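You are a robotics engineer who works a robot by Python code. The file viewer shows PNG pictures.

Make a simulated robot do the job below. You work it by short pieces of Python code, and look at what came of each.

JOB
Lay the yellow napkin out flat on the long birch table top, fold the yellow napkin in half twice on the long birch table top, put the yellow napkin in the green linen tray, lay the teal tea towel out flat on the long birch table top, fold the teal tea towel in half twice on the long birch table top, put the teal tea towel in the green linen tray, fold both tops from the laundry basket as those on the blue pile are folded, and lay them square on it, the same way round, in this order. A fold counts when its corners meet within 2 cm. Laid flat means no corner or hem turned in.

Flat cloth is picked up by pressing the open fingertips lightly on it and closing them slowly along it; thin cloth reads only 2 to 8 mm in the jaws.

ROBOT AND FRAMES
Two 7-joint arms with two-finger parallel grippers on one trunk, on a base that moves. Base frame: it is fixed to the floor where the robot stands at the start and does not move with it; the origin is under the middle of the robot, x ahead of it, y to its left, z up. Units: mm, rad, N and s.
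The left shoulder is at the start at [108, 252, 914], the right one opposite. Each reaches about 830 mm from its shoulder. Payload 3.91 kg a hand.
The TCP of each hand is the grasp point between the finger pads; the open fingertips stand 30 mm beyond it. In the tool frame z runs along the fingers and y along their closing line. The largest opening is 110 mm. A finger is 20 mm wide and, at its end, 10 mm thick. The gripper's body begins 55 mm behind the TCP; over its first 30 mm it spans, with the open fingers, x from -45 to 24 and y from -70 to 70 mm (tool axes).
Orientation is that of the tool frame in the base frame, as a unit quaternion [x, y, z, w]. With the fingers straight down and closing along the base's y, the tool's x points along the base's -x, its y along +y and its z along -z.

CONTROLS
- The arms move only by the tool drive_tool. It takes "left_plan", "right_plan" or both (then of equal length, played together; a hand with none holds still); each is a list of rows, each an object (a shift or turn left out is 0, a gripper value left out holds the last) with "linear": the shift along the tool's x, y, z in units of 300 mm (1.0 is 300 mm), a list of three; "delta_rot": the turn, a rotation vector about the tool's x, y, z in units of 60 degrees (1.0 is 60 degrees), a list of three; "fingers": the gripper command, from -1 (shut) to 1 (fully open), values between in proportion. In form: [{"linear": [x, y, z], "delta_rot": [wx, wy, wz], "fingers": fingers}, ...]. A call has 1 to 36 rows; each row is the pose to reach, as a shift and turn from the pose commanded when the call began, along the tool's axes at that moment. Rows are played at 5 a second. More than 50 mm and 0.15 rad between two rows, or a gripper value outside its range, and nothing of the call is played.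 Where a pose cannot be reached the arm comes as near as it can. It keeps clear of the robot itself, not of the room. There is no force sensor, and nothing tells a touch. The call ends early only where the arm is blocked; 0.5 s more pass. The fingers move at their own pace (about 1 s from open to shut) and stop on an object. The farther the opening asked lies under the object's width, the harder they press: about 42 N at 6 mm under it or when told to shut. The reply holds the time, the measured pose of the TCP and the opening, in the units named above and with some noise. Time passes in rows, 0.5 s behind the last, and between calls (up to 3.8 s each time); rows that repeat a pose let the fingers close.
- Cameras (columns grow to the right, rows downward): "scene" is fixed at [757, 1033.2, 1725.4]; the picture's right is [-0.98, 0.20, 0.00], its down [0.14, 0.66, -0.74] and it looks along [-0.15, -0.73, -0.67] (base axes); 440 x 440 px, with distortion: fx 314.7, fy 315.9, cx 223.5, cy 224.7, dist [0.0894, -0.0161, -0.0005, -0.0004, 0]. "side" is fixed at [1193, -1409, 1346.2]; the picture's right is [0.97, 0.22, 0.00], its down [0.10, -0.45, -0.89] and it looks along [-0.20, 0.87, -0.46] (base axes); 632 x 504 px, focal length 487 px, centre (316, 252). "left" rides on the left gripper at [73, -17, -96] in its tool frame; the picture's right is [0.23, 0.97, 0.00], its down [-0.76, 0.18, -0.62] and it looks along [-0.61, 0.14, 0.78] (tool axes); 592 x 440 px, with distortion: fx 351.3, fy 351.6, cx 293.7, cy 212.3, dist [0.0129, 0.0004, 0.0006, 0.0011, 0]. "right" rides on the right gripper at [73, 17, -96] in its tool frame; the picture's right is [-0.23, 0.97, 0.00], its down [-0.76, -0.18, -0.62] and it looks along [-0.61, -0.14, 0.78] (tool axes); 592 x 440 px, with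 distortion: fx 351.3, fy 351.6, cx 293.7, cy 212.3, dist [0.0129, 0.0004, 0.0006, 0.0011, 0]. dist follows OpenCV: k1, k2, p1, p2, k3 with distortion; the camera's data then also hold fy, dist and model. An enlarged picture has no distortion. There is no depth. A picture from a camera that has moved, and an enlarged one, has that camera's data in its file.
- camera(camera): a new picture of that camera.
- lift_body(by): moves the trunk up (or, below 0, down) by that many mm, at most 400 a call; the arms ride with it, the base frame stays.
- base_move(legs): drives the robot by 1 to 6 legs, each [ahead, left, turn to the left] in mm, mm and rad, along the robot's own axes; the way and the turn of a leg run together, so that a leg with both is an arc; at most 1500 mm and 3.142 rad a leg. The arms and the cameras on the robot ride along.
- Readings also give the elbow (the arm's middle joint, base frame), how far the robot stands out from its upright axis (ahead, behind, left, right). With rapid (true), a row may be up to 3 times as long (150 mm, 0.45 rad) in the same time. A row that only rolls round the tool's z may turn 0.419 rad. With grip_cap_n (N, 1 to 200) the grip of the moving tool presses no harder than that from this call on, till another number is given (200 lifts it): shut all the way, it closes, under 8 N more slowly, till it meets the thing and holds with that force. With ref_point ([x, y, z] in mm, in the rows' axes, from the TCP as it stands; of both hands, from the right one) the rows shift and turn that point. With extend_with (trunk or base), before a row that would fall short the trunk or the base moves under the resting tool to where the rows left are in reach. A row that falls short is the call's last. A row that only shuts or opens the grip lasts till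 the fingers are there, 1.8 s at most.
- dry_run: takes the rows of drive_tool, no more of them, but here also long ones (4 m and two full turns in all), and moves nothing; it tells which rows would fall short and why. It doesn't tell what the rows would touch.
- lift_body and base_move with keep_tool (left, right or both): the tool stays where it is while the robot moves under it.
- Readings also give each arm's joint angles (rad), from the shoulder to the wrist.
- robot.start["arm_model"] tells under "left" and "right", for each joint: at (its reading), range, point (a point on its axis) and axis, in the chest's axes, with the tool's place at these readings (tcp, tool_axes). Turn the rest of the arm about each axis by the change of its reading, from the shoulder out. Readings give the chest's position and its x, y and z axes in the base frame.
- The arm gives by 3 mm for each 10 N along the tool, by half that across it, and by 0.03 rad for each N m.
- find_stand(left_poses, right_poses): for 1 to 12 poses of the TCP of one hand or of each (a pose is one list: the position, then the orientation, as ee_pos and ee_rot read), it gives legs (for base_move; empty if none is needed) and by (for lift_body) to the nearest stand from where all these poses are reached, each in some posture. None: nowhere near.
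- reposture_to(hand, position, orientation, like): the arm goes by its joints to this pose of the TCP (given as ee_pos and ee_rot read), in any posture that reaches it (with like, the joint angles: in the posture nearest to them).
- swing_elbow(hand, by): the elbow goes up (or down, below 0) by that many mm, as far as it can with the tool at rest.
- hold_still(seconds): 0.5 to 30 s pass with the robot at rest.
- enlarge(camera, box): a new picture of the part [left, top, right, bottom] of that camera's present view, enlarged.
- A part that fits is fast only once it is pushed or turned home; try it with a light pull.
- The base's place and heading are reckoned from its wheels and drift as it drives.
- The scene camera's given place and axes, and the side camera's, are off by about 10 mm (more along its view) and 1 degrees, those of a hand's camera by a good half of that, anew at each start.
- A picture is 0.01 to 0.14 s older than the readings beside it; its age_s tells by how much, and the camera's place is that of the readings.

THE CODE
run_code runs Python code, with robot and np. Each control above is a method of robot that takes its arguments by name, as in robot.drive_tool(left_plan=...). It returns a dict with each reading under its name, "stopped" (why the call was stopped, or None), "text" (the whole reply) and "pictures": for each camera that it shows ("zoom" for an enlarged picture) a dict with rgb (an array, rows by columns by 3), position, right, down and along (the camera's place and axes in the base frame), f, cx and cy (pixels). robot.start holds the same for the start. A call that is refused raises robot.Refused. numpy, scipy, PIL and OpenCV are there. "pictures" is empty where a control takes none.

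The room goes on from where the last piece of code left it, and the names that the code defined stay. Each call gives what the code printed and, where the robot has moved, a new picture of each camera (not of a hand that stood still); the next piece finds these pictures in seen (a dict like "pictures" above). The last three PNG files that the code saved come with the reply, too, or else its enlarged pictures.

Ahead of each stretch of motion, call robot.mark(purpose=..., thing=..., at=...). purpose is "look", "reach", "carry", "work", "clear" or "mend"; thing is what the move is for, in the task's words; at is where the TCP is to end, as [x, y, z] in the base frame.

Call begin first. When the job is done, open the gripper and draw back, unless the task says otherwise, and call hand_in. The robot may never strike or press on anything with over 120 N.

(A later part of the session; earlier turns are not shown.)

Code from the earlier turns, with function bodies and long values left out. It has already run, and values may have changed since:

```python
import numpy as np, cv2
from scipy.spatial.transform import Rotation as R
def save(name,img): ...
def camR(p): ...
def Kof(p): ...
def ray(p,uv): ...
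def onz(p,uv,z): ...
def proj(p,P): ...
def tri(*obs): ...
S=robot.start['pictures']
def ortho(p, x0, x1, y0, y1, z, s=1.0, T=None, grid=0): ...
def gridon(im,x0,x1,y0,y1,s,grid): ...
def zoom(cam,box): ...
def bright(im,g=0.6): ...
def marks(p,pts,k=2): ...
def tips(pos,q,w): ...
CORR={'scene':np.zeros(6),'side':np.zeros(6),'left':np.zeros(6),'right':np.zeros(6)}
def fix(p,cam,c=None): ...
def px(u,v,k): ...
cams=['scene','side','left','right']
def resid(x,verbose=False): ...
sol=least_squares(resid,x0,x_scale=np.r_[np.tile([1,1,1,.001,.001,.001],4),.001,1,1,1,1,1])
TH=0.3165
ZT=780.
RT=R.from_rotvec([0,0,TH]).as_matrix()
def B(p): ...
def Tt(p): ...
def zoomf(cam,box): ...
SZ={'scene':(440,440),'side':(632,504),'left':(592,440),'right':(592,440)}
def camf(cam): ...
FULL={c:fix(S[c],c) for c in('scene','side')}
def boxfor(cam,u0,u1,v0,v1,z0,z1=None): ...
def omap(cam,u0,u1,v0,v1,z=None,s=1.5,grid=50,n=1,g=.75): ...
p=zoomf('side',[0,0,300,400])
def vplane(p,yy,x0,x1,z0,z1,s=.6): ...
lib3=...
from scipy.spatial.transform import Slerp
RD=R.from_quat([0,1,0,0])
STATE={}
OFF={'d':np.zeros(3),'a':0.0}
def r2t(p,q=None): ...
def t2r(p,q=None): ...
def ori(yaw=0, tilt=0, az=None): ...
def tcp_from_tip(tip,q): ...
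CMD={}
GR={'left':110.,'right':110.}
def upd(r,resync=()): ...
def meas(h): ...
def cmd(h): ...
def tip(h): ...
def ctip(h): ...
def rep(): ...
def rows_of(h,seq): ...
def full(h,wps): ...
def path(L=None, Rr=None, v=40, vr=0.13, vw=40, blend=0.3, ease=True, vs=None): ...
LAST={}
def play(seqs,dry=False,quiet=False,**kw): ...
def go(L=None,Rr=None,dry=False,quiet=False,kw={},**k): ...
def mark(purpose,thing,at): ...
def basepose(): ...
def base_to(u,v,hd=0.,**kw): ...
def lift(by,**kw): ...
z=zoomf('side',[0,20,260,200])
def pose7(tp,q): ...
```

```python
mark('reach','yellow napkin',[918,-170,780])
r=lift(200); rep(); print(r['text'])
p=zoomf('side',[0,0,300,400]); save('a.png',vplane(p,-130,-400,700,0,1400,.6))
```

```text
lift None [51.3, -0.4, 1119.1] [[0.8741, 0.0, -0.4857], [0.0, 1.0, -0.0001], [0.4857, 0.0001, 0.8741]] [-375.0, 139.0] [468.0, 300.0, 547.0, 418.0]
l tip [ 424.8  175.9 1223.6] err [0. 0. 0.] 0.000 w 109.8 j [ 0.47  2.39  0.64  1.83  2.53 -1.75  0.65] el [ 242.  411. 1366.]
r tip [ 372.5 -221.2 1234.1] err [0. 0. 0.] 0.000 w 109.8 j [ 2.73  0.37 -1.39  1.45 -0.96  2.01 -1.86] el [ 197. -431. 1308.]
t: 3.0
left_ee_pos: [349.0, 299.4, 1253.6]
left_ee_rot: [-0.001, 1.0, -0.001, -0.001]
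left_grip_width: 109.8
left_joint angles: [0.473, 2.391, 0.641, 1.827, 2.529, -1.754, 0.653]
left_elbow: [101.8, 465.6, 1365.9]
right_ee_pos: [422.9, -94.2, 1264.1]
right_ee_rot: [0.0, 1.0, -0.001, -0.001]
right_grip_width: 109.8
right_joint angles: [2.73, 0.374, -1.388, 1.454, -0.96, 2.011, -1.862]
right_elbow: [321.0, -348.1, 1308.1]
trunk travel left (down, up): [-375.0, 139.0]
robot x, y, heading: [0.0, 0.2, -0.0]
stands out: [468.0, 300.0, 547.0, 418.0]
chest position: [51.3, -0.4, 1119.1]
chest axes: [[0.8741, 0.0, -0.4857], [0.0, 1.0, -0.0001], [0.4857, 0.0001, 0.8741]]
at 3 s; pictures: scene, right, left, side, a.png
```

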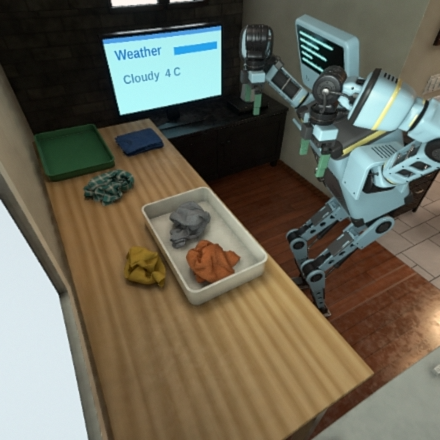

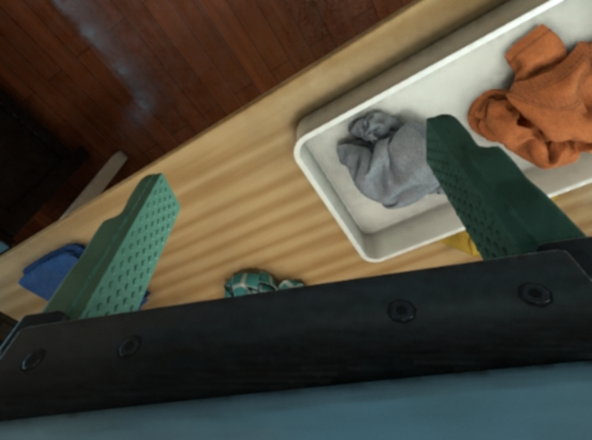

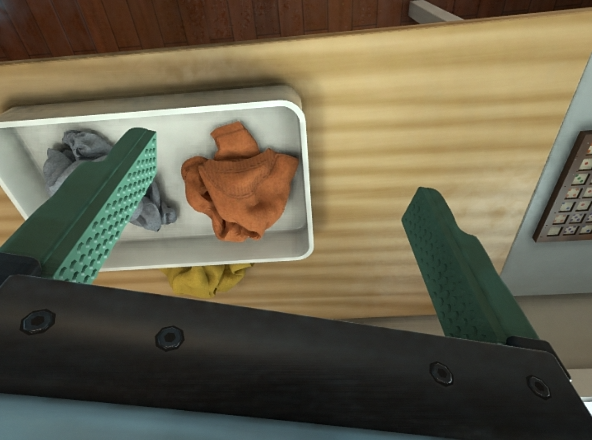

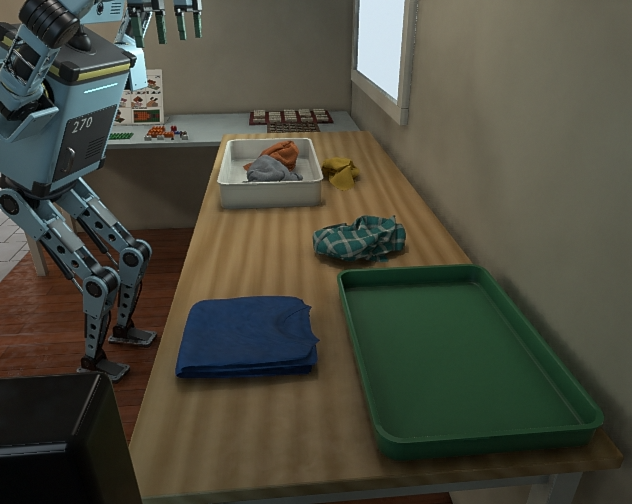

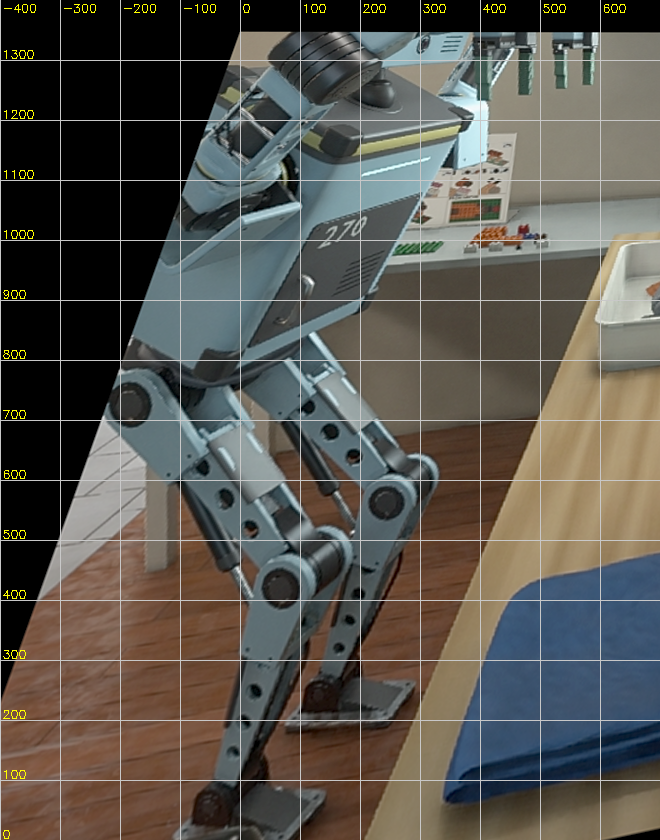

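```python
lib4 = r'''
from scipy.optimize import least_squares
AM=robot.start['arm_model']
def rod(a,t):
    K=np.array([[0,-a[2],a[1]],[a[2],0,-a[0]],[-a[1],a[0],0]]); return np.eye(3)+np.sin(t)*K+(1-np.cos(t))*K@K
def fk(h,q):
    m=AM[h]; Rm=np.eye(3); t=np.zeros(3); pts=[]
    for i in range(7):
        a=np.array(m['axis'][i]);a=a/np.linalg.norm(a);p=np.array(m['point'][i]); pts.append(Rm@p+t)
        Ri=rod(a,q[i]-m['at'][i]); t=t+Rm@(p-Ri@p); Rm=Rm@Ri
    return Rm@np.array(m['tcp'])+t, Rm@np.array(m['tool_axes']).T, pts
def chest_at(u,v,hd=0.,cx=51.3,cz=1119.,pitch=.507):
    Rz=R.from_rotvec([0,0,hd]); return np.array([u,v,0])+Rz.apply([cx,0,cz]),(Rz*R.from_rotvec([0,pitch,0])).as_matrix()
def chest_now():
    p,q=r2t(np.array(STATE['chest position']),R.from_matrix(np.array(STATE['chest axes']).T)); return p,q.as_matrix()
NAT={'left':np.array([1.2,.6,0,1.3,0,0,0]),'right':np.array([1.2,.6,0,1.3,0,0,0])}
def ik(h,tp,q,ch=None,q0=None,wreg=3.):
    ch=chest_now() if ch is None else ch
    P=ch[1].T@(tcp_from_tip(tp,q)-ch[0]); M=ch[1].T@q.as_matrix(); rg=np.array(AM[h]['range'])
    q0=np.array(STATE[h+'_joint angles'] if q0 is None else q0,float); q0=np.clip(q0,rg[:,0]+.06,rg[:,1]-.06)
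    def f(x):
        p,Rm,_=fk(h,x); return np.r_[p-P,200*R.from_matrix(Rm@M.T).as_rotvec(),wreg*(x-q0)*np.array([1,1,1,.3,.3,.3,.3])]
    s=least_squares(f,q0,bounds=(rg[:,0]+.05,rg[:,1]-.05))
    el=ch[1]@fk(h,s.x)[2][3]+ch[0]
    return s.x,np.linalg.norm(s.fun[:6]),el
'''
open('lib4.py','w').write(lib4); exec(lib4)
for h in('left','right'):
    p,Rm,_=fk(h,STATE[h+'_joint angles']); c=chest_now(); print(c[1]@p+c[0],meas(h)[0])
    for q in ([0,0,0,0.05,0,0,0],[1.2,.6,0,1.3,0,0,0]):
        p,Rm,pts=fk(h,q); print(h,q,p.round(),Rm.round(2).T.tolist(),pts[3].round())
ch=chest_at(320,280)
rng=np.random.default_rng(0)
for h,tp,q in [('right',[918,-170,780],ori(0,25)),('right',[600,250,780],ori(0,0)),('left',[600,550,780],ori(0,0)),('left',[900,550,780],ori(0,10))]:
    print(h,tp)
    for k in range(6):
        q0=np.array([1.2,.7,0,1.3,0,0,0])+np.r_[0,0,rng.normal(0,.5),0,rng.uniform(-2.5,2.5),rng.uniform(-1,1),rng.uniform(-2.5,2.5)]
        x,e,el=ik(h,tp,q,ch,q0); print('  ',x.round(2),round(e,1),el.round())
```

```text
[ 424.20193367  175.28334739 1254.14485866] [ 424.8513237   175.90540854 1253.6       ]
left [0, 0, 0, 0.05, 0, 0, 0] [  45.  252. -831.] [[-1.0, 0.0, -0.05], [0.0, 1.0, -0.0], [0.05, -0.0, -1.0]] [  50.  252. -333.]
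left [1.2, 0.6, 0, 1.3, 0, 0, 0] [582. 531. 319.] [[0.64, 0.54, -0.54], [-0.53, 0.83, 0.2], [0.55, 0.15, 0.82]] [287. 440. -72.]
[ 371.25495667 -221.0145529  1264.62639802] [ 372.57577805 -221.14551682 1264.1       ]
right [0, 0, 0, 0.05, 0, 0, 0] [  45. -252. -831.] [[-1.0, -0.0, -0.05], [-0.0, 1.0, -0.0], [0.05, -0.0, -1.0]] [  50. -252. -333.]
right [1.2, 0.6, 0, 1.3, 0, 0, 0] [ 582. -531.  319.] [[0.64, -0.54, -0.54], [0.53, 0.83, -0.2], [0.55, -0.15, 0.82]] [ 287. -440.  -71.]
right [918, -170, 780]
   [ 0.97  0.42  0.16  1.57  0.42 -1.65 -0.14] 0.0 [ 549. -114.  853.]
   [ 1.04  0.88 -0.4   1.57  0.87 -1.36  0.25] 0.0 [ 524. -221.  933.]
   [ 0.96  0.14  0.09  1.6   2.81  1.57 -2.95] 116.2 [559. -21. 826.]
   [ 1.37  1.1  -1.    1.57 -2.05  1.1  -2.71] 0.0 [ 531. -258. 1010.]
   [ 0.99  0.79 -0.25  1.57  0.78 -1.43  0.18] 0.0 [ 526. -202.  910.]
   [ 0.98  0.38  0.2   1.57 -2.77  1.67  2.95] 0.0 [ 554. -101.  849.]
right [600, 250, 780]
   [ 0.11 -0.32 -0.1   2.46 -2.81  1.96  2.95] 154.6 [295. 135. 807.]
   [ 0.12 -0.35 -0.71  2.36  2.51  1.96 -2.91] 50.4 [295. 161. 817.]
   [ 1.36  0.29 -1.37  2.27  1.   -1.96  1.79] 0.1 [640. -39. 899.]
   [ 0.12 -0.35 -0.71  2.36  2.51  1.96 -2.91] 50.4 [295. 161. 817.]
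   [ 1.36  0.29 -1.37  2.27  1.   -1.96  1.79] 0.1 [640. -39. 899.]
   [ 1.36  0.29 -1.37  2.27  1.   -1.96  1.79] 0.1 [640. -39. 899.]
left [600, 550, 780]
   [ 0.18  0.03 -0.21  2.46  2.81  1.96 -2.95] 99.6 [309. 535. 785.]
   [-0.51  2.3   0.39  2.46 -1.85  0.83 -1.66] 24.3 [ 600.  772. 1207.]
   [ 0.68  0.91 -0.47  2.46  1.04 -1.96  1.03] 24.3 [451. 787. 902.]
   [ 0.68  0.91 -0.47  2.46  1.04 -1.96  1.03] 24.3 [451. 787. 902.]
   [ 0.68  0.91 -0.47  2.46  1.04 -1.96  1.03] 24.3 [451. 787. 902.]
   [ 0.18  0.03  0.27  2.46 -2.81  1.96  2.95] 90.9 [309. 550. 785.]
left [900, 550, 780]
   [ 1.1   0.27 -0.23  1.61  0.36 -1.96  0.25] 0.0 [593. 614. 858.]
   [ 1.15 -0.32  0.41  1.61  2.66  1.92  2.71] 0.0 [603. 439. 871.]
   [ 1.14  0.38 -0.36  1.61  0.51 -1.91  0.37] 0.0 [596. 645. 872.]
   [ 1.21  0.51 -0.55  1.61  0.7  -1.81  0.51] 0.0 [600. 681. 898.]
   [ 1.12 -0.24  0.31  1.61  2.78  1.96  2.81] 0.1 [599. 463. 859.]
   [ 1.12 -0.24  0.31  1.61  2.78  1.96  2.81] 0.1 [599. 463. 859.]
at 3 s; pictures: none, as the robot has not moved
```

```python
def up(im,k): return cv2.resize(np.asarray(im),None,fx=k,fy=k,interpolation=cv2.INTER_CUBIC)
def contrast(im,lo=1,hi=99.5,g=.9):
    im=np.asarray(im).astype(float); a,b=np.percentile(im,[lo,hi]); return (255*np.clip((im-a)/(b-a),0,1)**g).astype(np.uint8)
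n1=zoomf('scene',[119,240,173,294]); n2=zoomf('side',[312,148,372,196]); n3=zoomf('left',[150,240,270,320])
save('a.png',up(contrast(n1['rgb']),2.4));save('b.png',up(contrast(n2['rgb']),1.6));save('c.png',up(contrast(n3['rgb']),1.5))
```

```text
at 3 s; pictures: a.png, b.png, c.png
```

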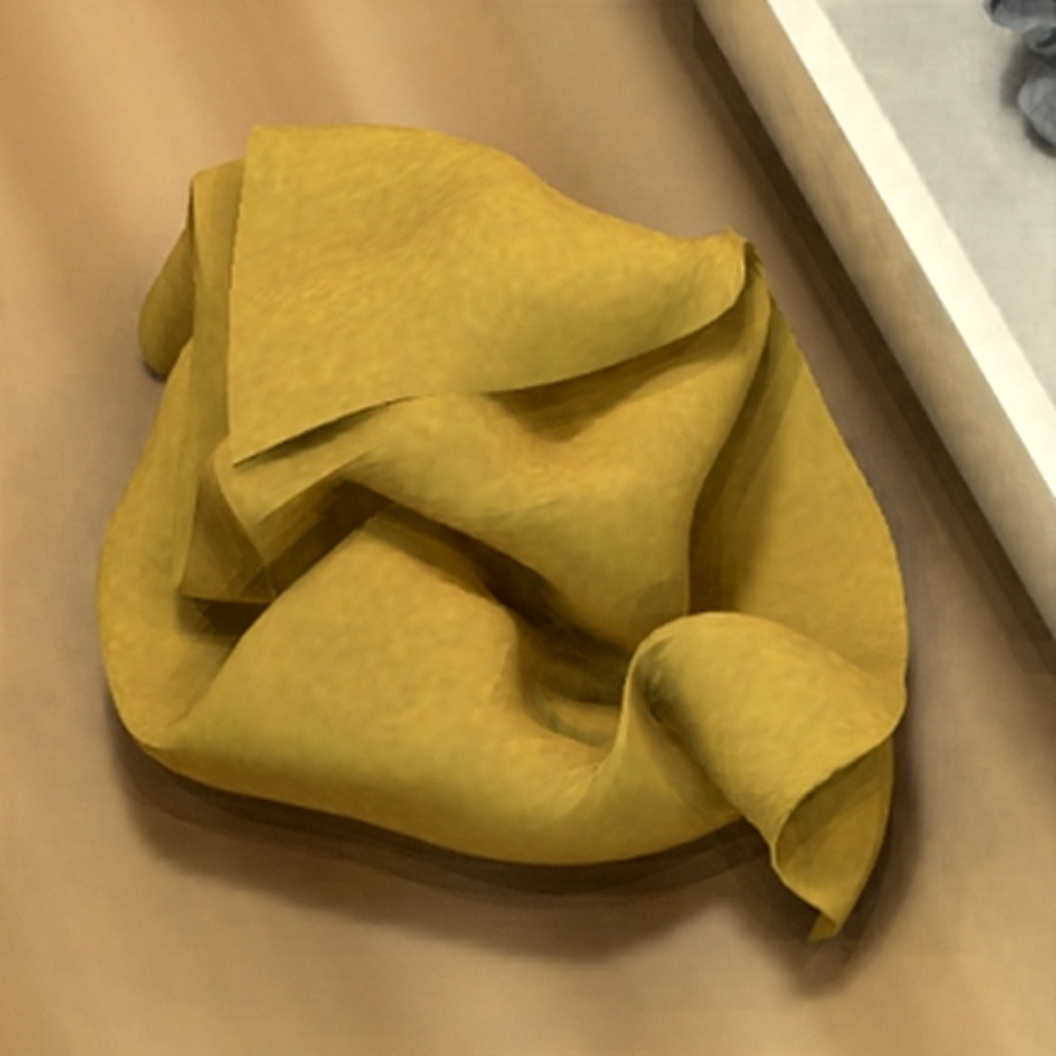

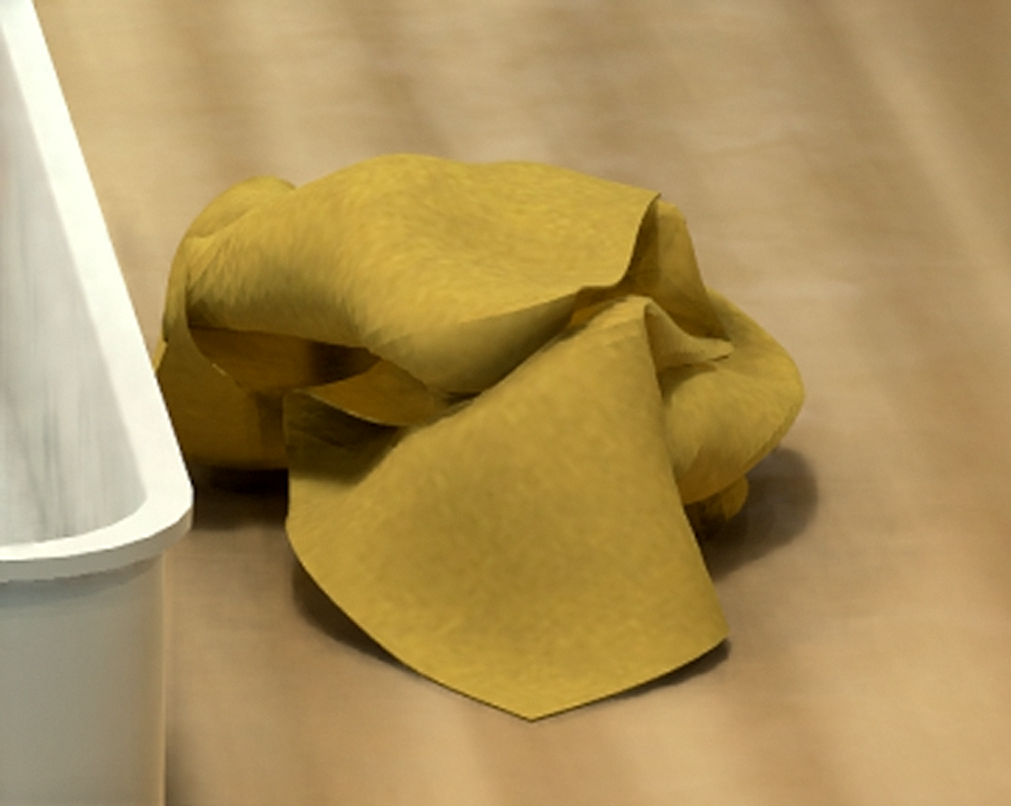

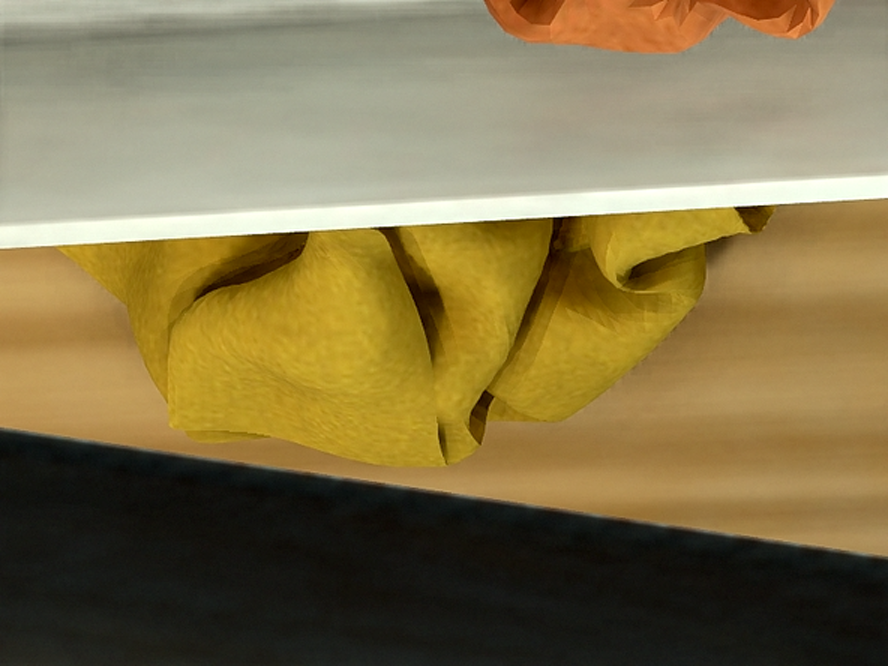

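```python
def T3(*obs):
    X,e=tri(*obs); return Tt(X).round(1),e
print('Ctop',T3((n1,px(235,463,2.4)),(n2,px(660,193,1.6)),(n3,px(445,464,1.5))),T3((n1,px(235,463,2.4)),(n2,px(660,193,1.6))))
print('bend',T3((n1,px(250,128,2.4)),(n2,px(622,283,1.6)),(n3,px(170,425,1.5))))
print('Cleft',T3((n1,px(815,938,2.4)),(n3,px(768,228,1.5))))
print('cone rim',T3((n1,px(778,840,2.4)),(n3,px(738,210,1.5))))
print('Clow',Tt(onz(n2,px(530,720,1.6),782)))
# basket rim height: match maps
for z in (865,875,885):
    a=omap('scene',480,880,-380,240,z=z,s=1,grid=0); b=omap('side',480,880,-380,240,z=z,s=1,grid=0)
    if z==865: o=[]
    o.append(gridon((a//2+b//2),480,880,-380,240,1,50))
save('a.png',np.hstack(o))
```

```text
Ctop (array([964.4, -56.8, 846.9]), array([2.3, 2. , 3.1])) (array([963.4, -57.4, 845. ]), array([1.2, 1.2]))
bend (array([ 939.7, -133.8,  850.1]), array([5.2, 4.9, 0.7]))
Cleft (array([904.9,  55.6, 809.4]), array([9.8, 9.8]))
cone rim (array([901.5,  41.6, 810.6]), array([2.6, 2.6]))
Clow [ 918.21894567 -198.67368102  782.        ]
at 3 s; pictures: a.png
```

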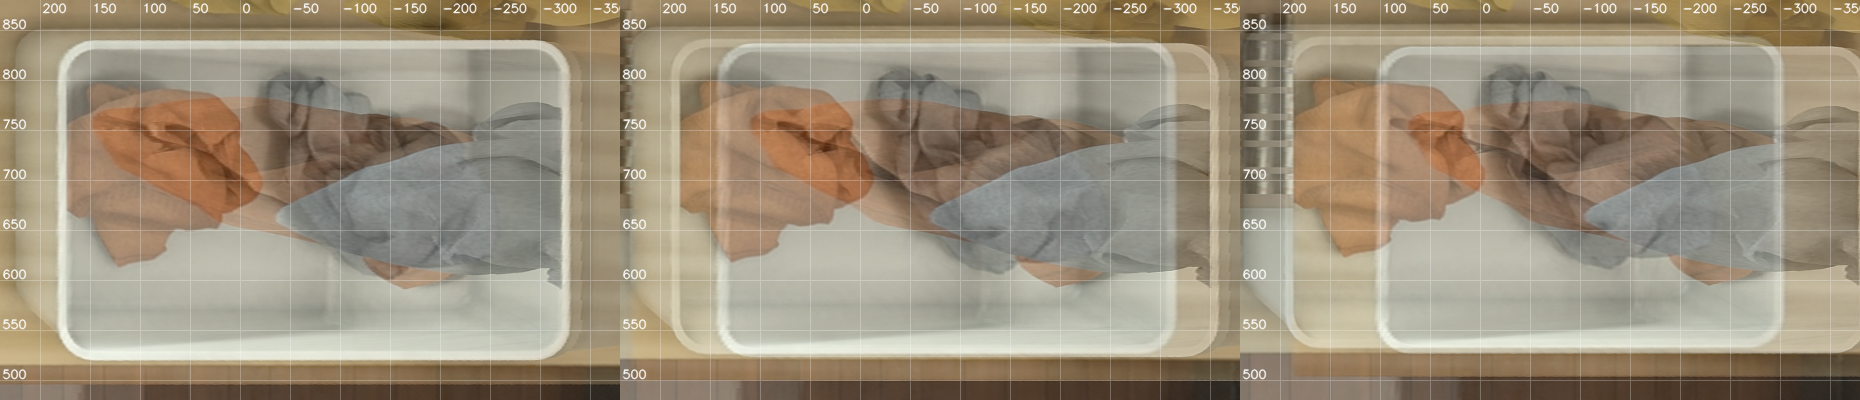

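```python
mark('reach','yellow napkin',[900,42,784])
r=base_to(265,325,0.); rep(); print(STATE['chest position'],STATE['stands out'])
```

```text
base (array([266.70831392, 319.56152034]), 0.005500000000000005) None
l tip [ 609.8  619.8 1226. ] err [0. 0. 0.] 0.000 w 109.8 j [ 0.48  2.39  0.64  1.83  2.53 -1.75  0.65] el [ 361.  785. 1365.]
r tip [ 686.9  228.4 1234.6] err [0. 0. 0.] 0.000 w 109.8 j [ 2.73  0.37 -1.39  1.45 -0.96  2.01 -1.86] el [ 588.  -23. 1307.]
[200.6, 401.9, 1117.9] [468.0, 300.0, 547.0, 417.0]
at 7 s; pictures: scene, right, left, side
```

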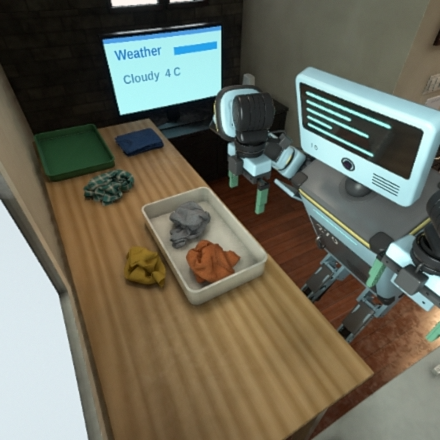

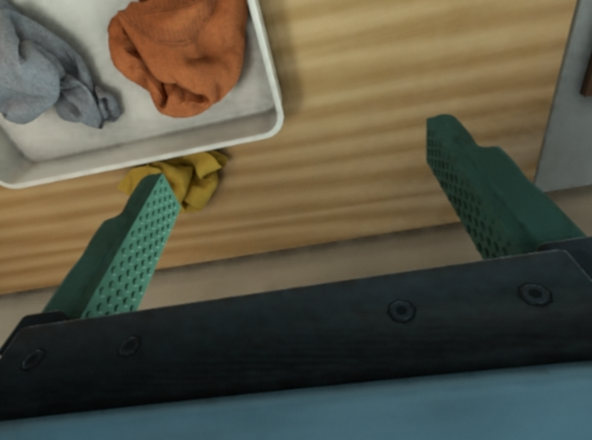

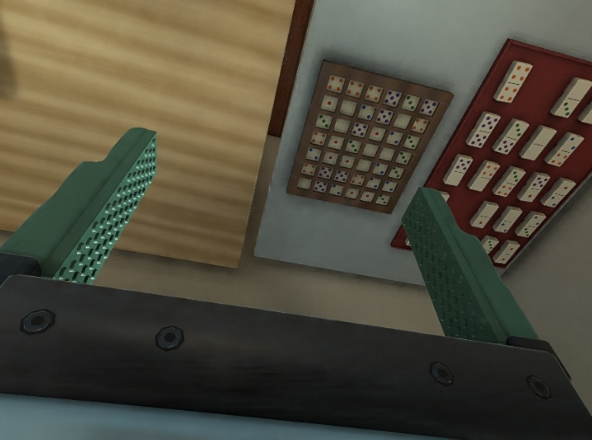

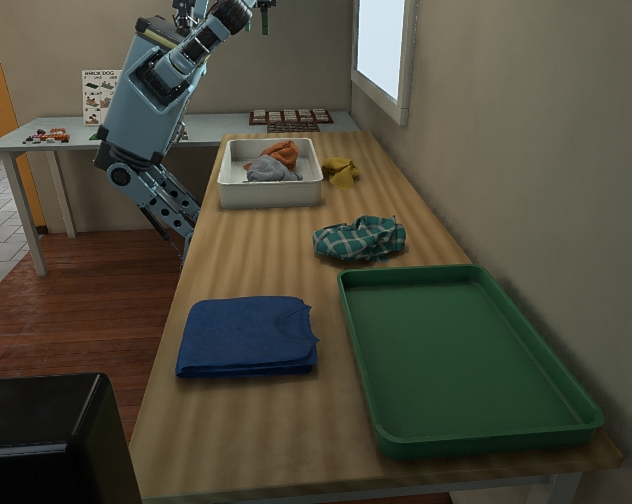

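```python
def around(cam,P,half=60):
    p=FULL[cam] if cam in FULL else camf(cam); uv=proj(p,B(P)); d=(B(P)-p['position'])@p['along']; r=p['f']*half/d; W,H=SZ[cam]
    rx=r*W/H; cx=np.clip(uv[0],rx,W-rx); cy=np.clip(uv[1],r,H-r)
    return zoomf(cam,[max(cx-rx,0),max(cy-r,0),min(cx+rx,W),min(cy+r,H)])
def fingerlines(h):
    p,q=meas(h); w=max(STATE[h+'_grip_width'],0); out=[]
    for sy in(-1,1):
        c=[p+q.apply([sx*10,sy*(w/2+t),30]) for sx,t in((-1,0),(1,0),(1,10),(-1,10))]
        out+=[(c[i],c[(i+1)%4]) for i in range(4)]
    return out
def drawf(p,hands=('left','right'),k=1,g=.7):
    im=up(bright(p['rgb'],g),k) if k!=1 else bright(p['rgb'],g).copy()
    for h in hands:
        for a,b in fingerlines(h):
            uv=(proj(p,B(np.array([a,b])))+.5)*k-.5
            if np.abs(uv).max()<5000: cv2.line(im,tuple((uv[0]*16).astype(int)),tuple((uv[1]*16).astype(int)),(255,0,0),1,cv2.LINE_AA,4)
    return im
def hcat(ims):
    H=max(i.shape[0] for i in ims); return np.hstack([np.pad(i,((0,H-i.shape[0]),(0,4),(0,0))) for i in ims])
zc=[around('scene',tip('right'),80),around('scene',tip('left'),80),around('side',tip('right'),80),around('side',tip('left'),80)]
save('a.png',hcat([drawf(z,k=1.8) for z in zc[:2]])); save('b.png',hcat([drawf(z,k=1.3) for z in zc[2:]]))
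```

```text
at 7 s; pictures: a.png, b.png
```

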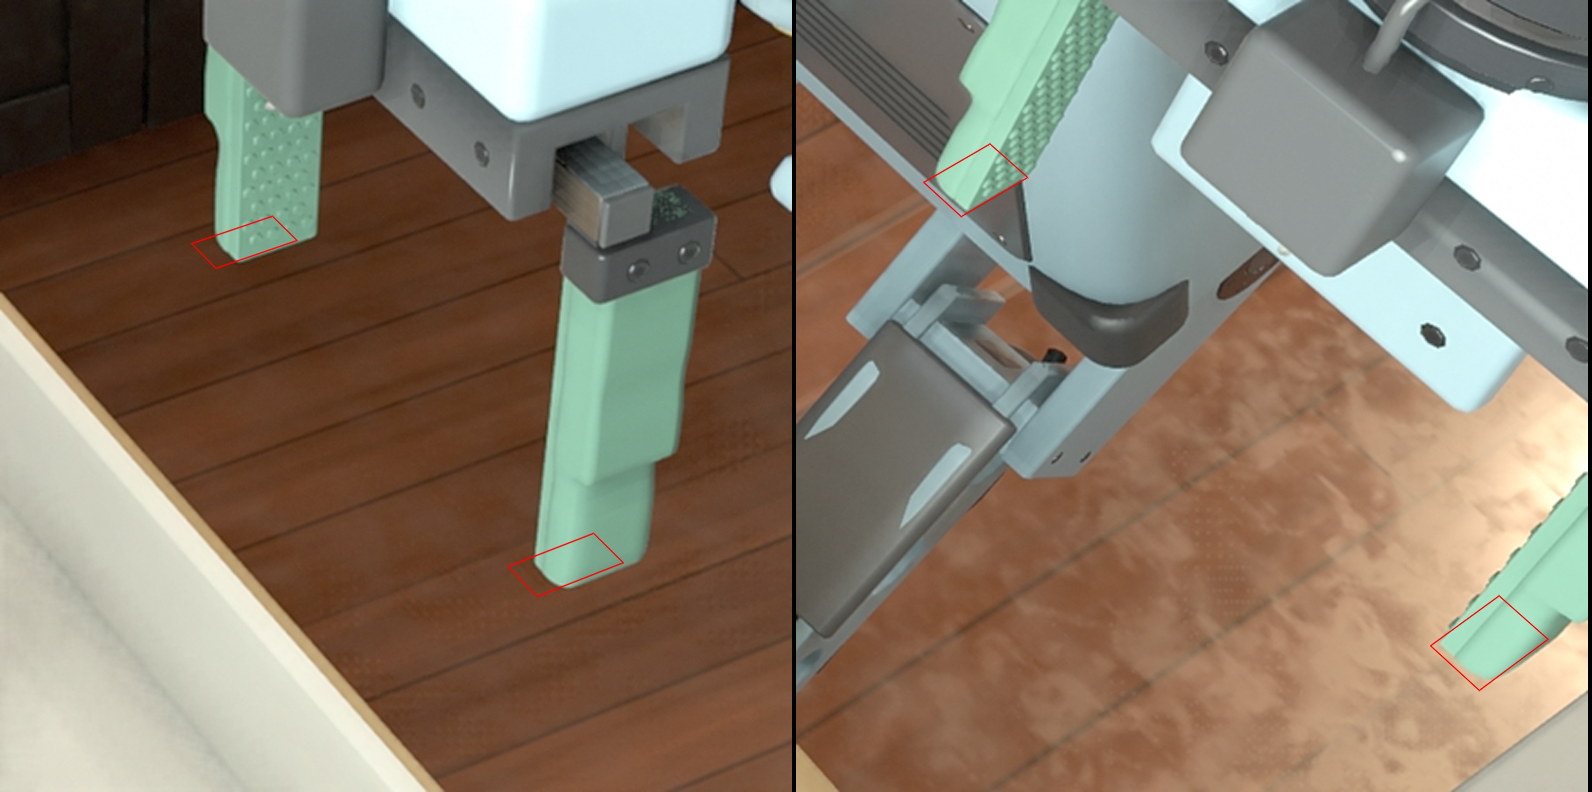

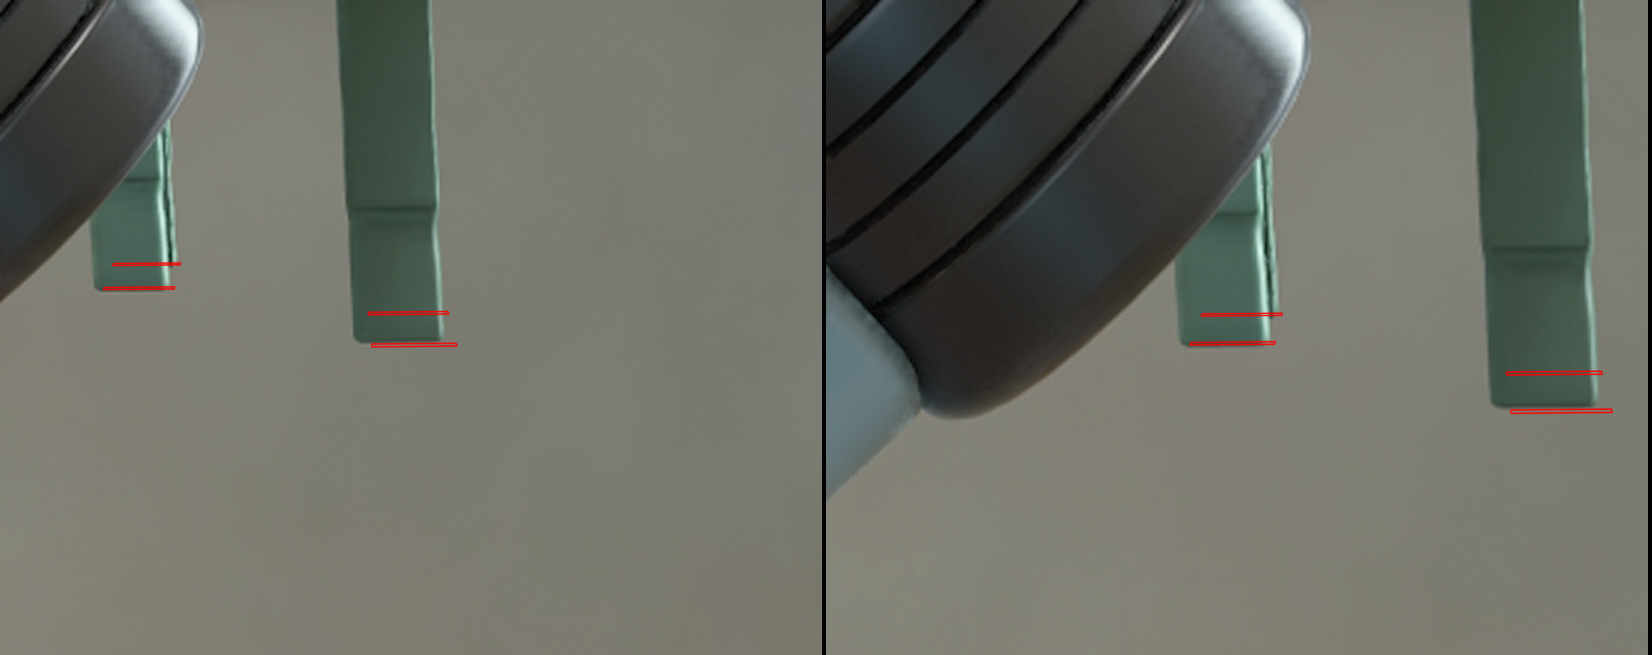

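```python
lib5=r'''
from scipy.ndimage import distance_transform_edt as edt, map_coordinates
def fingermask(rgb):
    hsv=cv2.cvtColor(cv2.GaussianBlur(np.ascontiguousarray(rgb),(3,3),0),cv2.COLOR_RGB2HSV).astype(int)
    m=(hsv[...,0]>55)&(hsv[...,0]<82)&(hsv[...,1]>45)&(hsv[...,1]<175)&(hsv[...,2]>35)
    return cv2.morphologyEx(m.astype(np.uint8),cv2.MORPH_CLOSE,np.ones((3,3),np.uint8))>0
def silpts(p,h,sy):
    P,q=meas(h); w=max(STATE[h+'_grip_width'],0)
    C=np.array([P+q.apply([sx*10,sy*(w/2+t),z]) for sx in(-1,1) for t in(0,9.5) for z in(30,12)])
    uv=proj(p,B(C)); hull=cv2.convexHull(uv.astype(np.float32),returnPoints=False).ravel(); out=[]
    for a,b in zip(hull,np.roll(hull,-1)):
        if a%2==1 and b%2==1: continue
        out+=[C[a]+(C[b]-C[a])*t for t in np.linspace(.15,.85,5)]
    return np.array(out)
def fitoff(obs,apply=True,ang=True):
    # obs: list of (picture, hand, [finger sides])
    D=[]
    for p,h,sides in obs:
        m=fingermask(p['rgb']); sd=edt(~m)-edt(m)
        for sy in sides:
            X=silpts(p,h,sy); k=((B(X[0])-p['position'])@p['along'])/p['f']; D.append((p,sd,X,k))
    c=np.r_[basepose()[0],0]
    def f(x):
        r=[]
        for p,sd,X,k in D:
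            Y=R.from_rotvec([0,0,x[3]/400]).apply(X-c)+c+x[:3]; uv=proj(p,B(Y))
            r+=list(map_coordinates(sd,[uv[:,1],uv[:,0]],order=1,mode='nearest')*k)
        return np.r_[r,x[0]*.02,x[1]*.02,x[2]*.5,x[3]*(.3 if ang else 30)]
    best=min((least_squares(f,np.array([a,b,0,0.]),loss='cauchy',f_scale=1.,diff_step=None,x_scale=1) for a in(-10,0.1,10) for b in(-10,0.1,10)),key=lambda s:s.cost)
    x=best.x; print('drift du,dv,dz,da*400',x.round(1),'med res',np.median(np.abs(best.fun)).round(2))
    if apply:
        da=x[3]/400; Ra=R.from_rotvec([0,0,da]); cb=B(c)
        OFF['d']=Ra.apply(OFF['d']-cb)+cb+B([x[0],x[1],0]); OFF['a']+=da
    return x
def handpic(p,cam):
    q=fix(p,cam); Ra=R.from_rotvec([0,0,OFF['a']]); q['position']=Ra.apply(q['position'])+OFF['d']
    for k in('right','down','along'): q[k]=Ra.apply(q[k])
    return q
def zoomf(cam,box):
    p=zoom(cam,box); return handpic(p,cam) if cam in('left','right') else fix(p,cam)
def camf(cam):
    p=robot.camera(camera=cam)['pictures'][cam]; return handpic(p,cam) if cam in('left','right') else fix(p,cam)
'''
open('lib5.py','w').write(lib5); exec(lib5)
fitoff([(zc[0],'right',(-1,1)),(zc[1],'left',(-1,1)),(zc[2],'right',(-1,)),(zc[2],'left',(-1,))])
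print(OFF); rep()
for yaw in (90,60,-90,-60):
  for tilt in (0,15):
    x,e,el=ik('right',[900,42,784],ori(yaw,tilt,az=0),q0=[1.6,.7,-1.2,1.5,-.9,1.6,-1.8]); print(yaw,tilt,x.round(2),round(e,1),el.round())
```

```text
drift du,dv,dz,da*400 [-3.7  2.8 -0.2 -2.5] med res 0.8
{'d': array([-6.80599224,  2.41842686,  0.        ]), 'a': np.float64(-0.006206981913752097)}
l tip [ 607.9  620.4 1226. ] err [0. 0. 0.] 0.000 w 109.8 j [ 0.48  2.39  0.64  1.83  2.53 -1.75  0.65] el [ 360.  787. 1365.]
r tip [ 682.6  228.6 1234.6] err [0. 0. 0.] 0.000 w 109.8 j [ 2.73  0.37 -1.39  1.45 -0.96  2.01 -1.86] el [ 583.  -23. 1307.]
90 0 [ 2.39  0.54 -2.52  1.7  -2.08  0.67 -2.95] 121.1 [ 619.  -84. 1175.]
90 15 [ 2.38  0.58 -2.52  1.72 -2.22  0.64 -2.95] 74.9 [ 613.  -96. 1172.]
60 0 [ 2.41  0.47 -2.52  1.54 -1.58  0.75 -2.95] 79.1 [ 626.  -65. 1184.]
60 15 [ 2.41  0.53 -2.52  1.58 -1.73  0.65 -2.95] 35.1 [ 618.  -83. 1182.]
-90 0 [ 1.73  0.54 -1.22  1.08 -1.91  1.57 -1.08] 0.0 [ 615.  -77. 1015.]
-90 15 [ 1.64  0.7  -1.2   1.42 -2.07  1.38 -0.9 ] 0.0 [ 582. -122. 1002.]
-60 0 [ 1.73  0.54 -1.22  1.08 -1.91  1.57 -1.61] 0.0 [ 616.  -77. 1015.]
-60 15 [ 1.64  0.7  -1.21  1.42 -2.07  1.38 -1.42] 0.0 [ 582. -123. 1003.]
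at 7 s; pictures: none, as the robot has not moved
```

```python
def jpath(h,q1,n=9):
    q0=np.array(STATE[h+'_joint angles']); c=chest_now()
    for t in np.linspace(0,1,n):
        p,Rm,pts=fk(h,q0+(q1-q0)*t); print('  ',(c[1]@(p+Rm[:,2]*30)+c[0]).round(),(c[1]@Rm[:,2]).round(2),(c[1]@pts[3]+c[0]).round())
def repost(h,tp,q,like):
    p7=pose7(tp,q); r=robot.reposture_to(hand=h,position=p7[:3],orientation=p7[3:],like=[float(a) for a in like]); upd(r,(h,)); print(r['stopped']); rep(); return r
q1,e,el=ik('right',[890,55,930],ori(-90,0),q0=[1.9,.55,-1.3,1.2,1.3,-1.55,2.0]); print(q1.round(2),e,el); jpath('right',q1)
q2,e,el=ik('right',[880,70,950],ori(-80,10,az=0),q0=[1.9,.6,-1.3,1.2,1.3,-1.55,2.0]); print(q2.round(2),e,el); jpath('right',q2)
```

```text
[ 1.98  0.58 -1.25  1.2   1.4  -1.79  2.16] 0.002095399398274231 [ 623.66539635  -88.79267411 1089.56803586]
   [ 682.  229. 1234.] [ 0. -0. -1.] [ 582.  -23. 1307.]
   [ 673.  330. 1252.] [-0.21  0.55 -0.81] [ 597.  -32. 1282.]
   [ 699.  390. 1330.] [-0.26  0.91 -0.32] [ 609.  -40. 1255.]
   [ 788.  385. 1409.] [-0.    0.98  0.19] [ 619.  -48. 1228.]
   [ 918.  320. 1421.] [0.46 0.79 0.41] [ 625.  -57. 1200.]
   [1032.  228. 1335.] [0.86 0.47 0.21] [ 629.  -65. 1172.]
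   [1070.  143. 1180.] [ 0.94  0.19 -0.3 ] [ 630.  -73. 1144.]
   [1012.   87. 1023.] [ 0.6   0.04 -0.8 ] [ 628.  -81. 1117.]
   [890.  55. 930.] [ 0. -0. -1.] [ 624.  -89. 1090.]
[ 1.98  0.68 -1.24  1.47  1.34 -1.7   2.14] 0.004084195819067613 [ 607.34658986 -115.95208375 1091.07680669]
   [ 682.  229. 1234.] [ 0. -0. -1.] [ 582.  -23. 1307.]
   [ 667.  325. 1246.] [-0.21  0.53 -0.82] [ 596.  -35. 1281.]
   [ 680.  385. 1316.] [-0.29  0.89 -0.37] [ 607.  -48. 1254.]
   [ 751.  388. 1393.] [-0.08  0.99  0.13] [ 615.  -59. 1226.]
   [ 867.  338. 1414.] [0.35 0.85 0.39] [ 619.  -71. 1198.]
   [ 979.  259. 1346.] [0.77 0.58 0.26] [ 621.  -83. 1171.]
   [1029.  179. 1207.] [ 0.93  0.31 -0.19] [ 619.  -94. 1143.]
   [ 990.  116. 1054.] [ 0.7   0.12 -0.7 ] [ 615. -105. 1116.]
   [880.  70. 950.] [ 0.17  0.   -0.98] [ 607. -116. 1091.]
at 7 s; pictures: none, as the robot has not moved
```

```python
W=[([880,60,1000],ori(-80,0),60),([900,45,870],ori(-90,0),50)]
go(Rr=W,dry=True)
mark('reach','yellow napkin',[900,42,784])
go(Rr=W)
h1=around('right',[900,30,800],70); s1=around('scene',[900,30,820],90)
save('a.png',hcat([drawf(h1,k=1.5),drawf(s1,k=1.5)]))
```

```text
dry 16 rows: every row is in reach
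l tip [ 607.9  620.2 1226.2] err [-0.  -0.3  0.2] 0.002 w 109.8 j [ 0.48  2.39  0.64  1.82  2.53 -1.76  0.65] el [ 363.  786. 1363.]
r tip [900.8  46.2 871.5] err [0.8 1.3 1.5] 0.005 w 49.8 j [ 2.19  0.58 -1.85  1.15 -1.4   1.41 -1.02] el [ 627.  -89. 1133.]
at 11 s; pictures: scene, right, side, a.png
```

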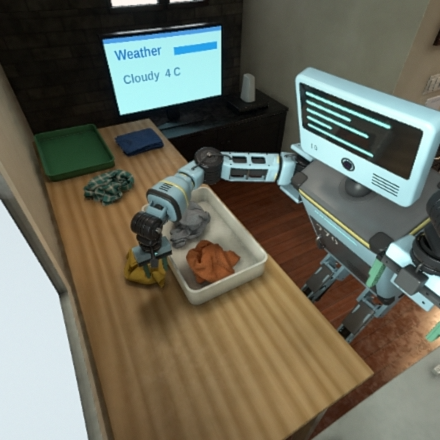

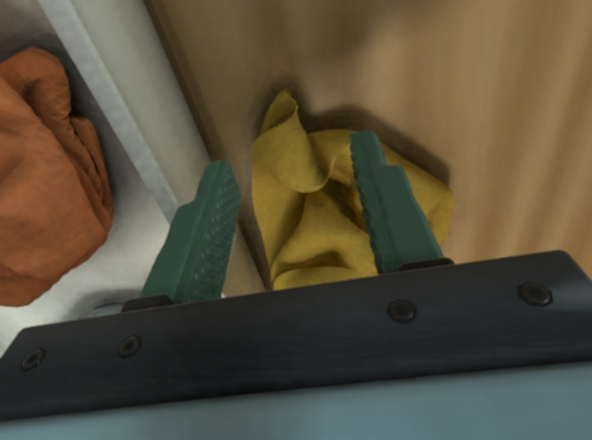

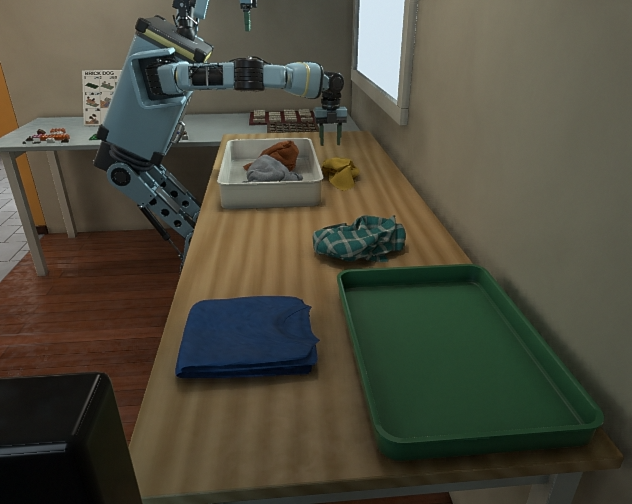

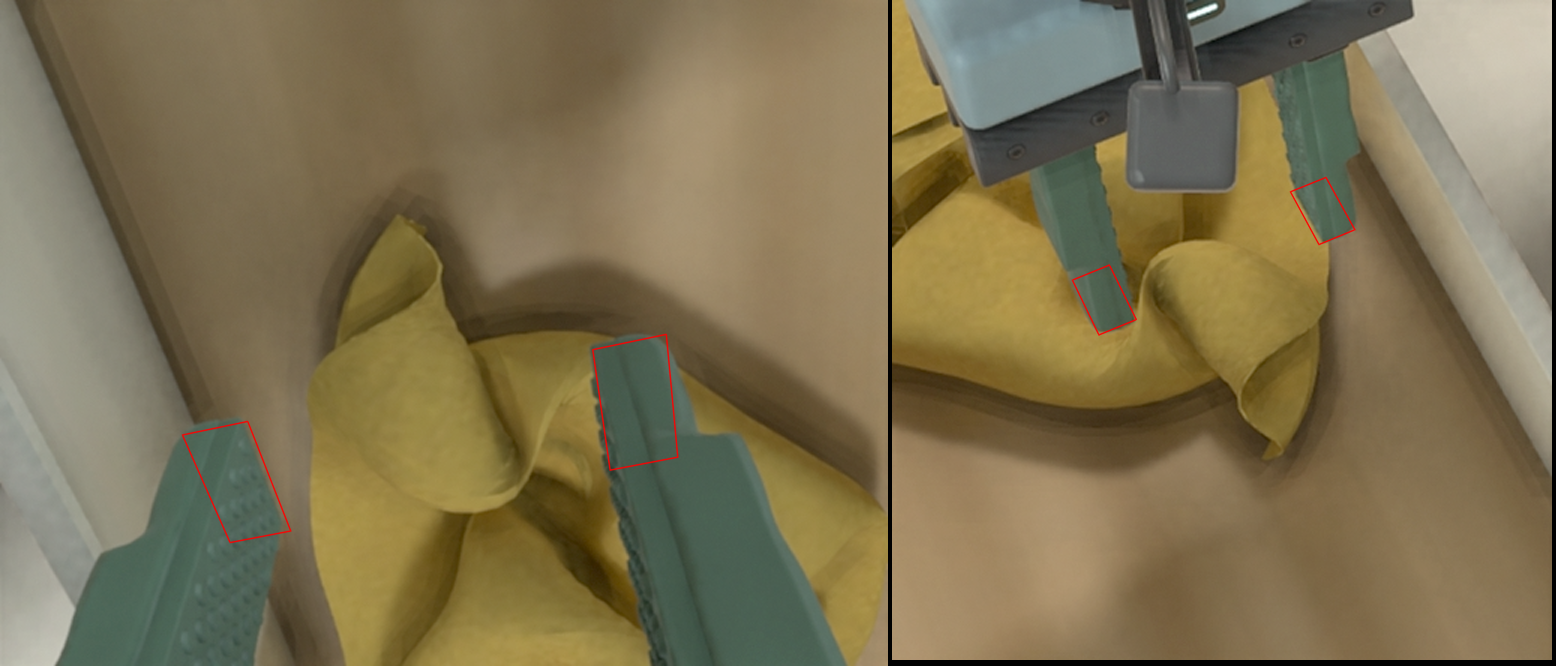

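```python
print(T3((h1,px(402,215,1.5)),(s1,px(1266-892,459,1.5))))
print(T3((h1,px(441,275,1.5)),(s1,px(1240-892,402,1.5))))
print(T3((h1,px(312,385,1.5)),(s1,px(1326-892,305,1.5))))
h2=around('right',[895,40,800],30); s2=around('scene',[895,40,800],30)
save('a.png',hcat([up(contrast(h2['rgb']),1.3),up(contrast(s2['rgb']),1.3)]))
```

```text
(array([898. ,  52.2, 788.7]), array([2., 2.]))
(array([902.6,  46.1, 809. ]), array([0.2, 0.2]))
(array([871.6,  30.9, 813.7]), array([0.8, 0.8]))
at 11 s; pictures: a.png
```

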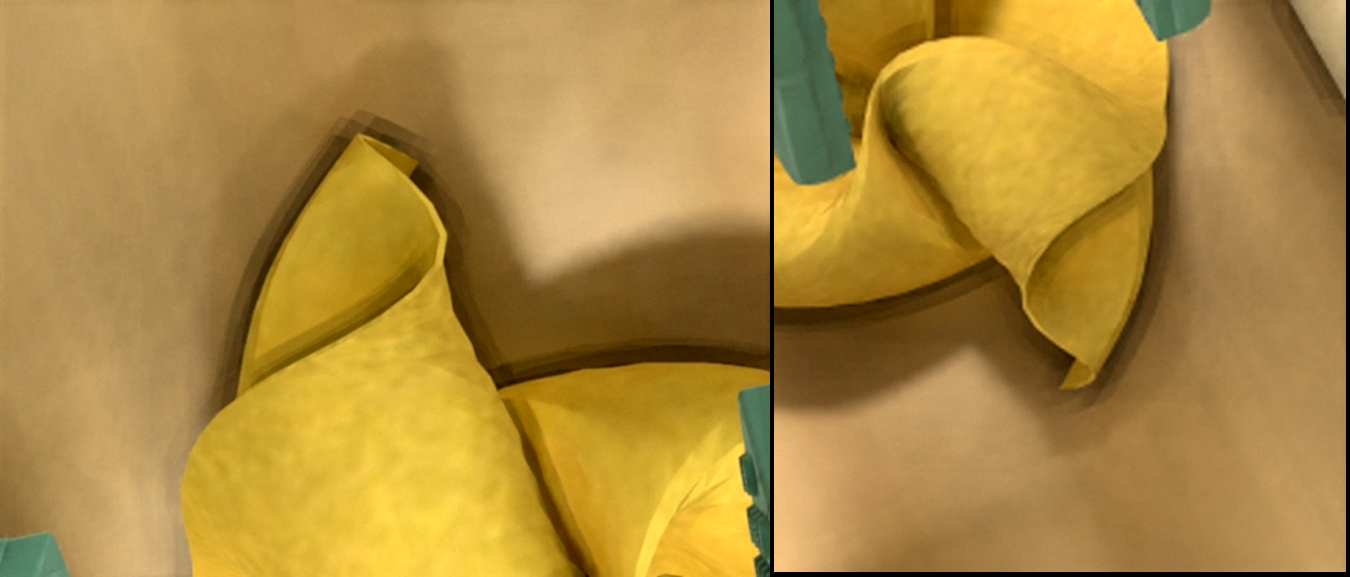

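```python
for yaw,tilt in [(-90,15),(-90,20),(-80,15),(-80,20),(-75,15)]:
    x,e,el=ik('right',[918,-170,780],ori(yaw,tilt)); print(yaw,tilt,x.round(2),round(e,1),el.round())
save('a.png',omap('side',850,1000,-260,-80,z=783,s=4,grid=25))
```

```text
-90 15 [ 1.99  0.59 -1.92  0.64 -1.56  1.3  -1.47] 0.0 [ 621.  -92. 1073.]
-90 20 [ 2.    0.59 -1.93  0.7  -1.66  1.31 -1.39] 0.0 [ 622.  -90. 1073.]
-80 15 [ 2.01  0.65 -1.93  0.75 -1.58  1.25 -1.58] 0.0 [ 612. -108. 1079.]
-80 20 [ 2.02  0.65 -1.94  0.83 -1.69  1.25 -1.48] 0.0 [ 611. -109. 1080.]
-75 15 [ 2.02  0.67 -1.93  0.8  -1.59  1.22 -1.65] 0.0 [ 608. -115. 1081.]
at 11 s; pictures: a.png
```

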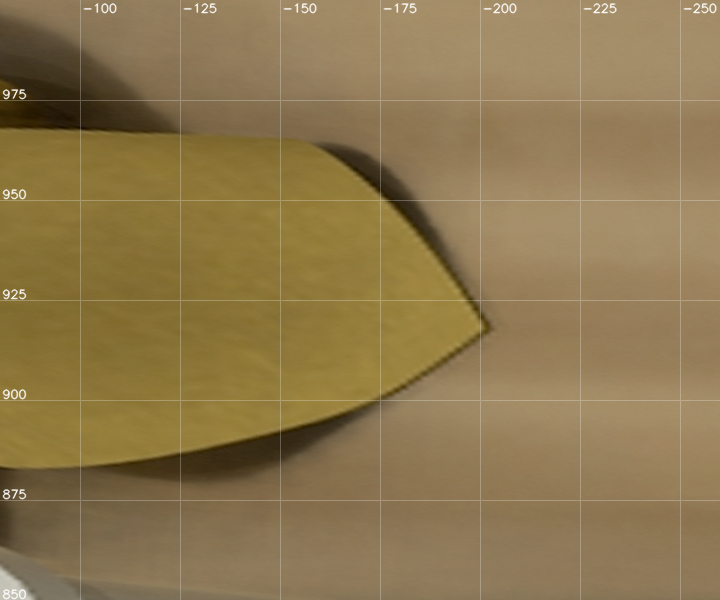

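```python
mark('reach','yellow napkin',[922,-178,780])
go(Rr=[([915,-60,885],ori(-90,8)),([922,-170,870],ori(-90,14)),([922,-182,820],ori(-90,14),50)])
h1=around('right',[920,-180,790],70); s1=around('side',[920,-180,800],60)
save('a.png',hcat([drawf(h1,k=1.3),drawf(s1,k=1.3)]))
```

```text
l tip [ 607.8  620.1 1226.3] err [-0.1 -0.3  0.3] 0.000 w 109.8 j [ 0.48  2.39  0.64  1.82  2.53 -1.76  0.65] el [ 363.  786. 1363.]
r tip [ 921.9 -180.1  819.2] err [-0.2  1.8 -0.8] 0.004 w 49.8 j [ 2.05  0.61 -1.9   0.62 -1.55  1.36 -1.53] el [ 619.  -99. 1094.]
at 13 s; pictures: scene, right, side, a.png
```

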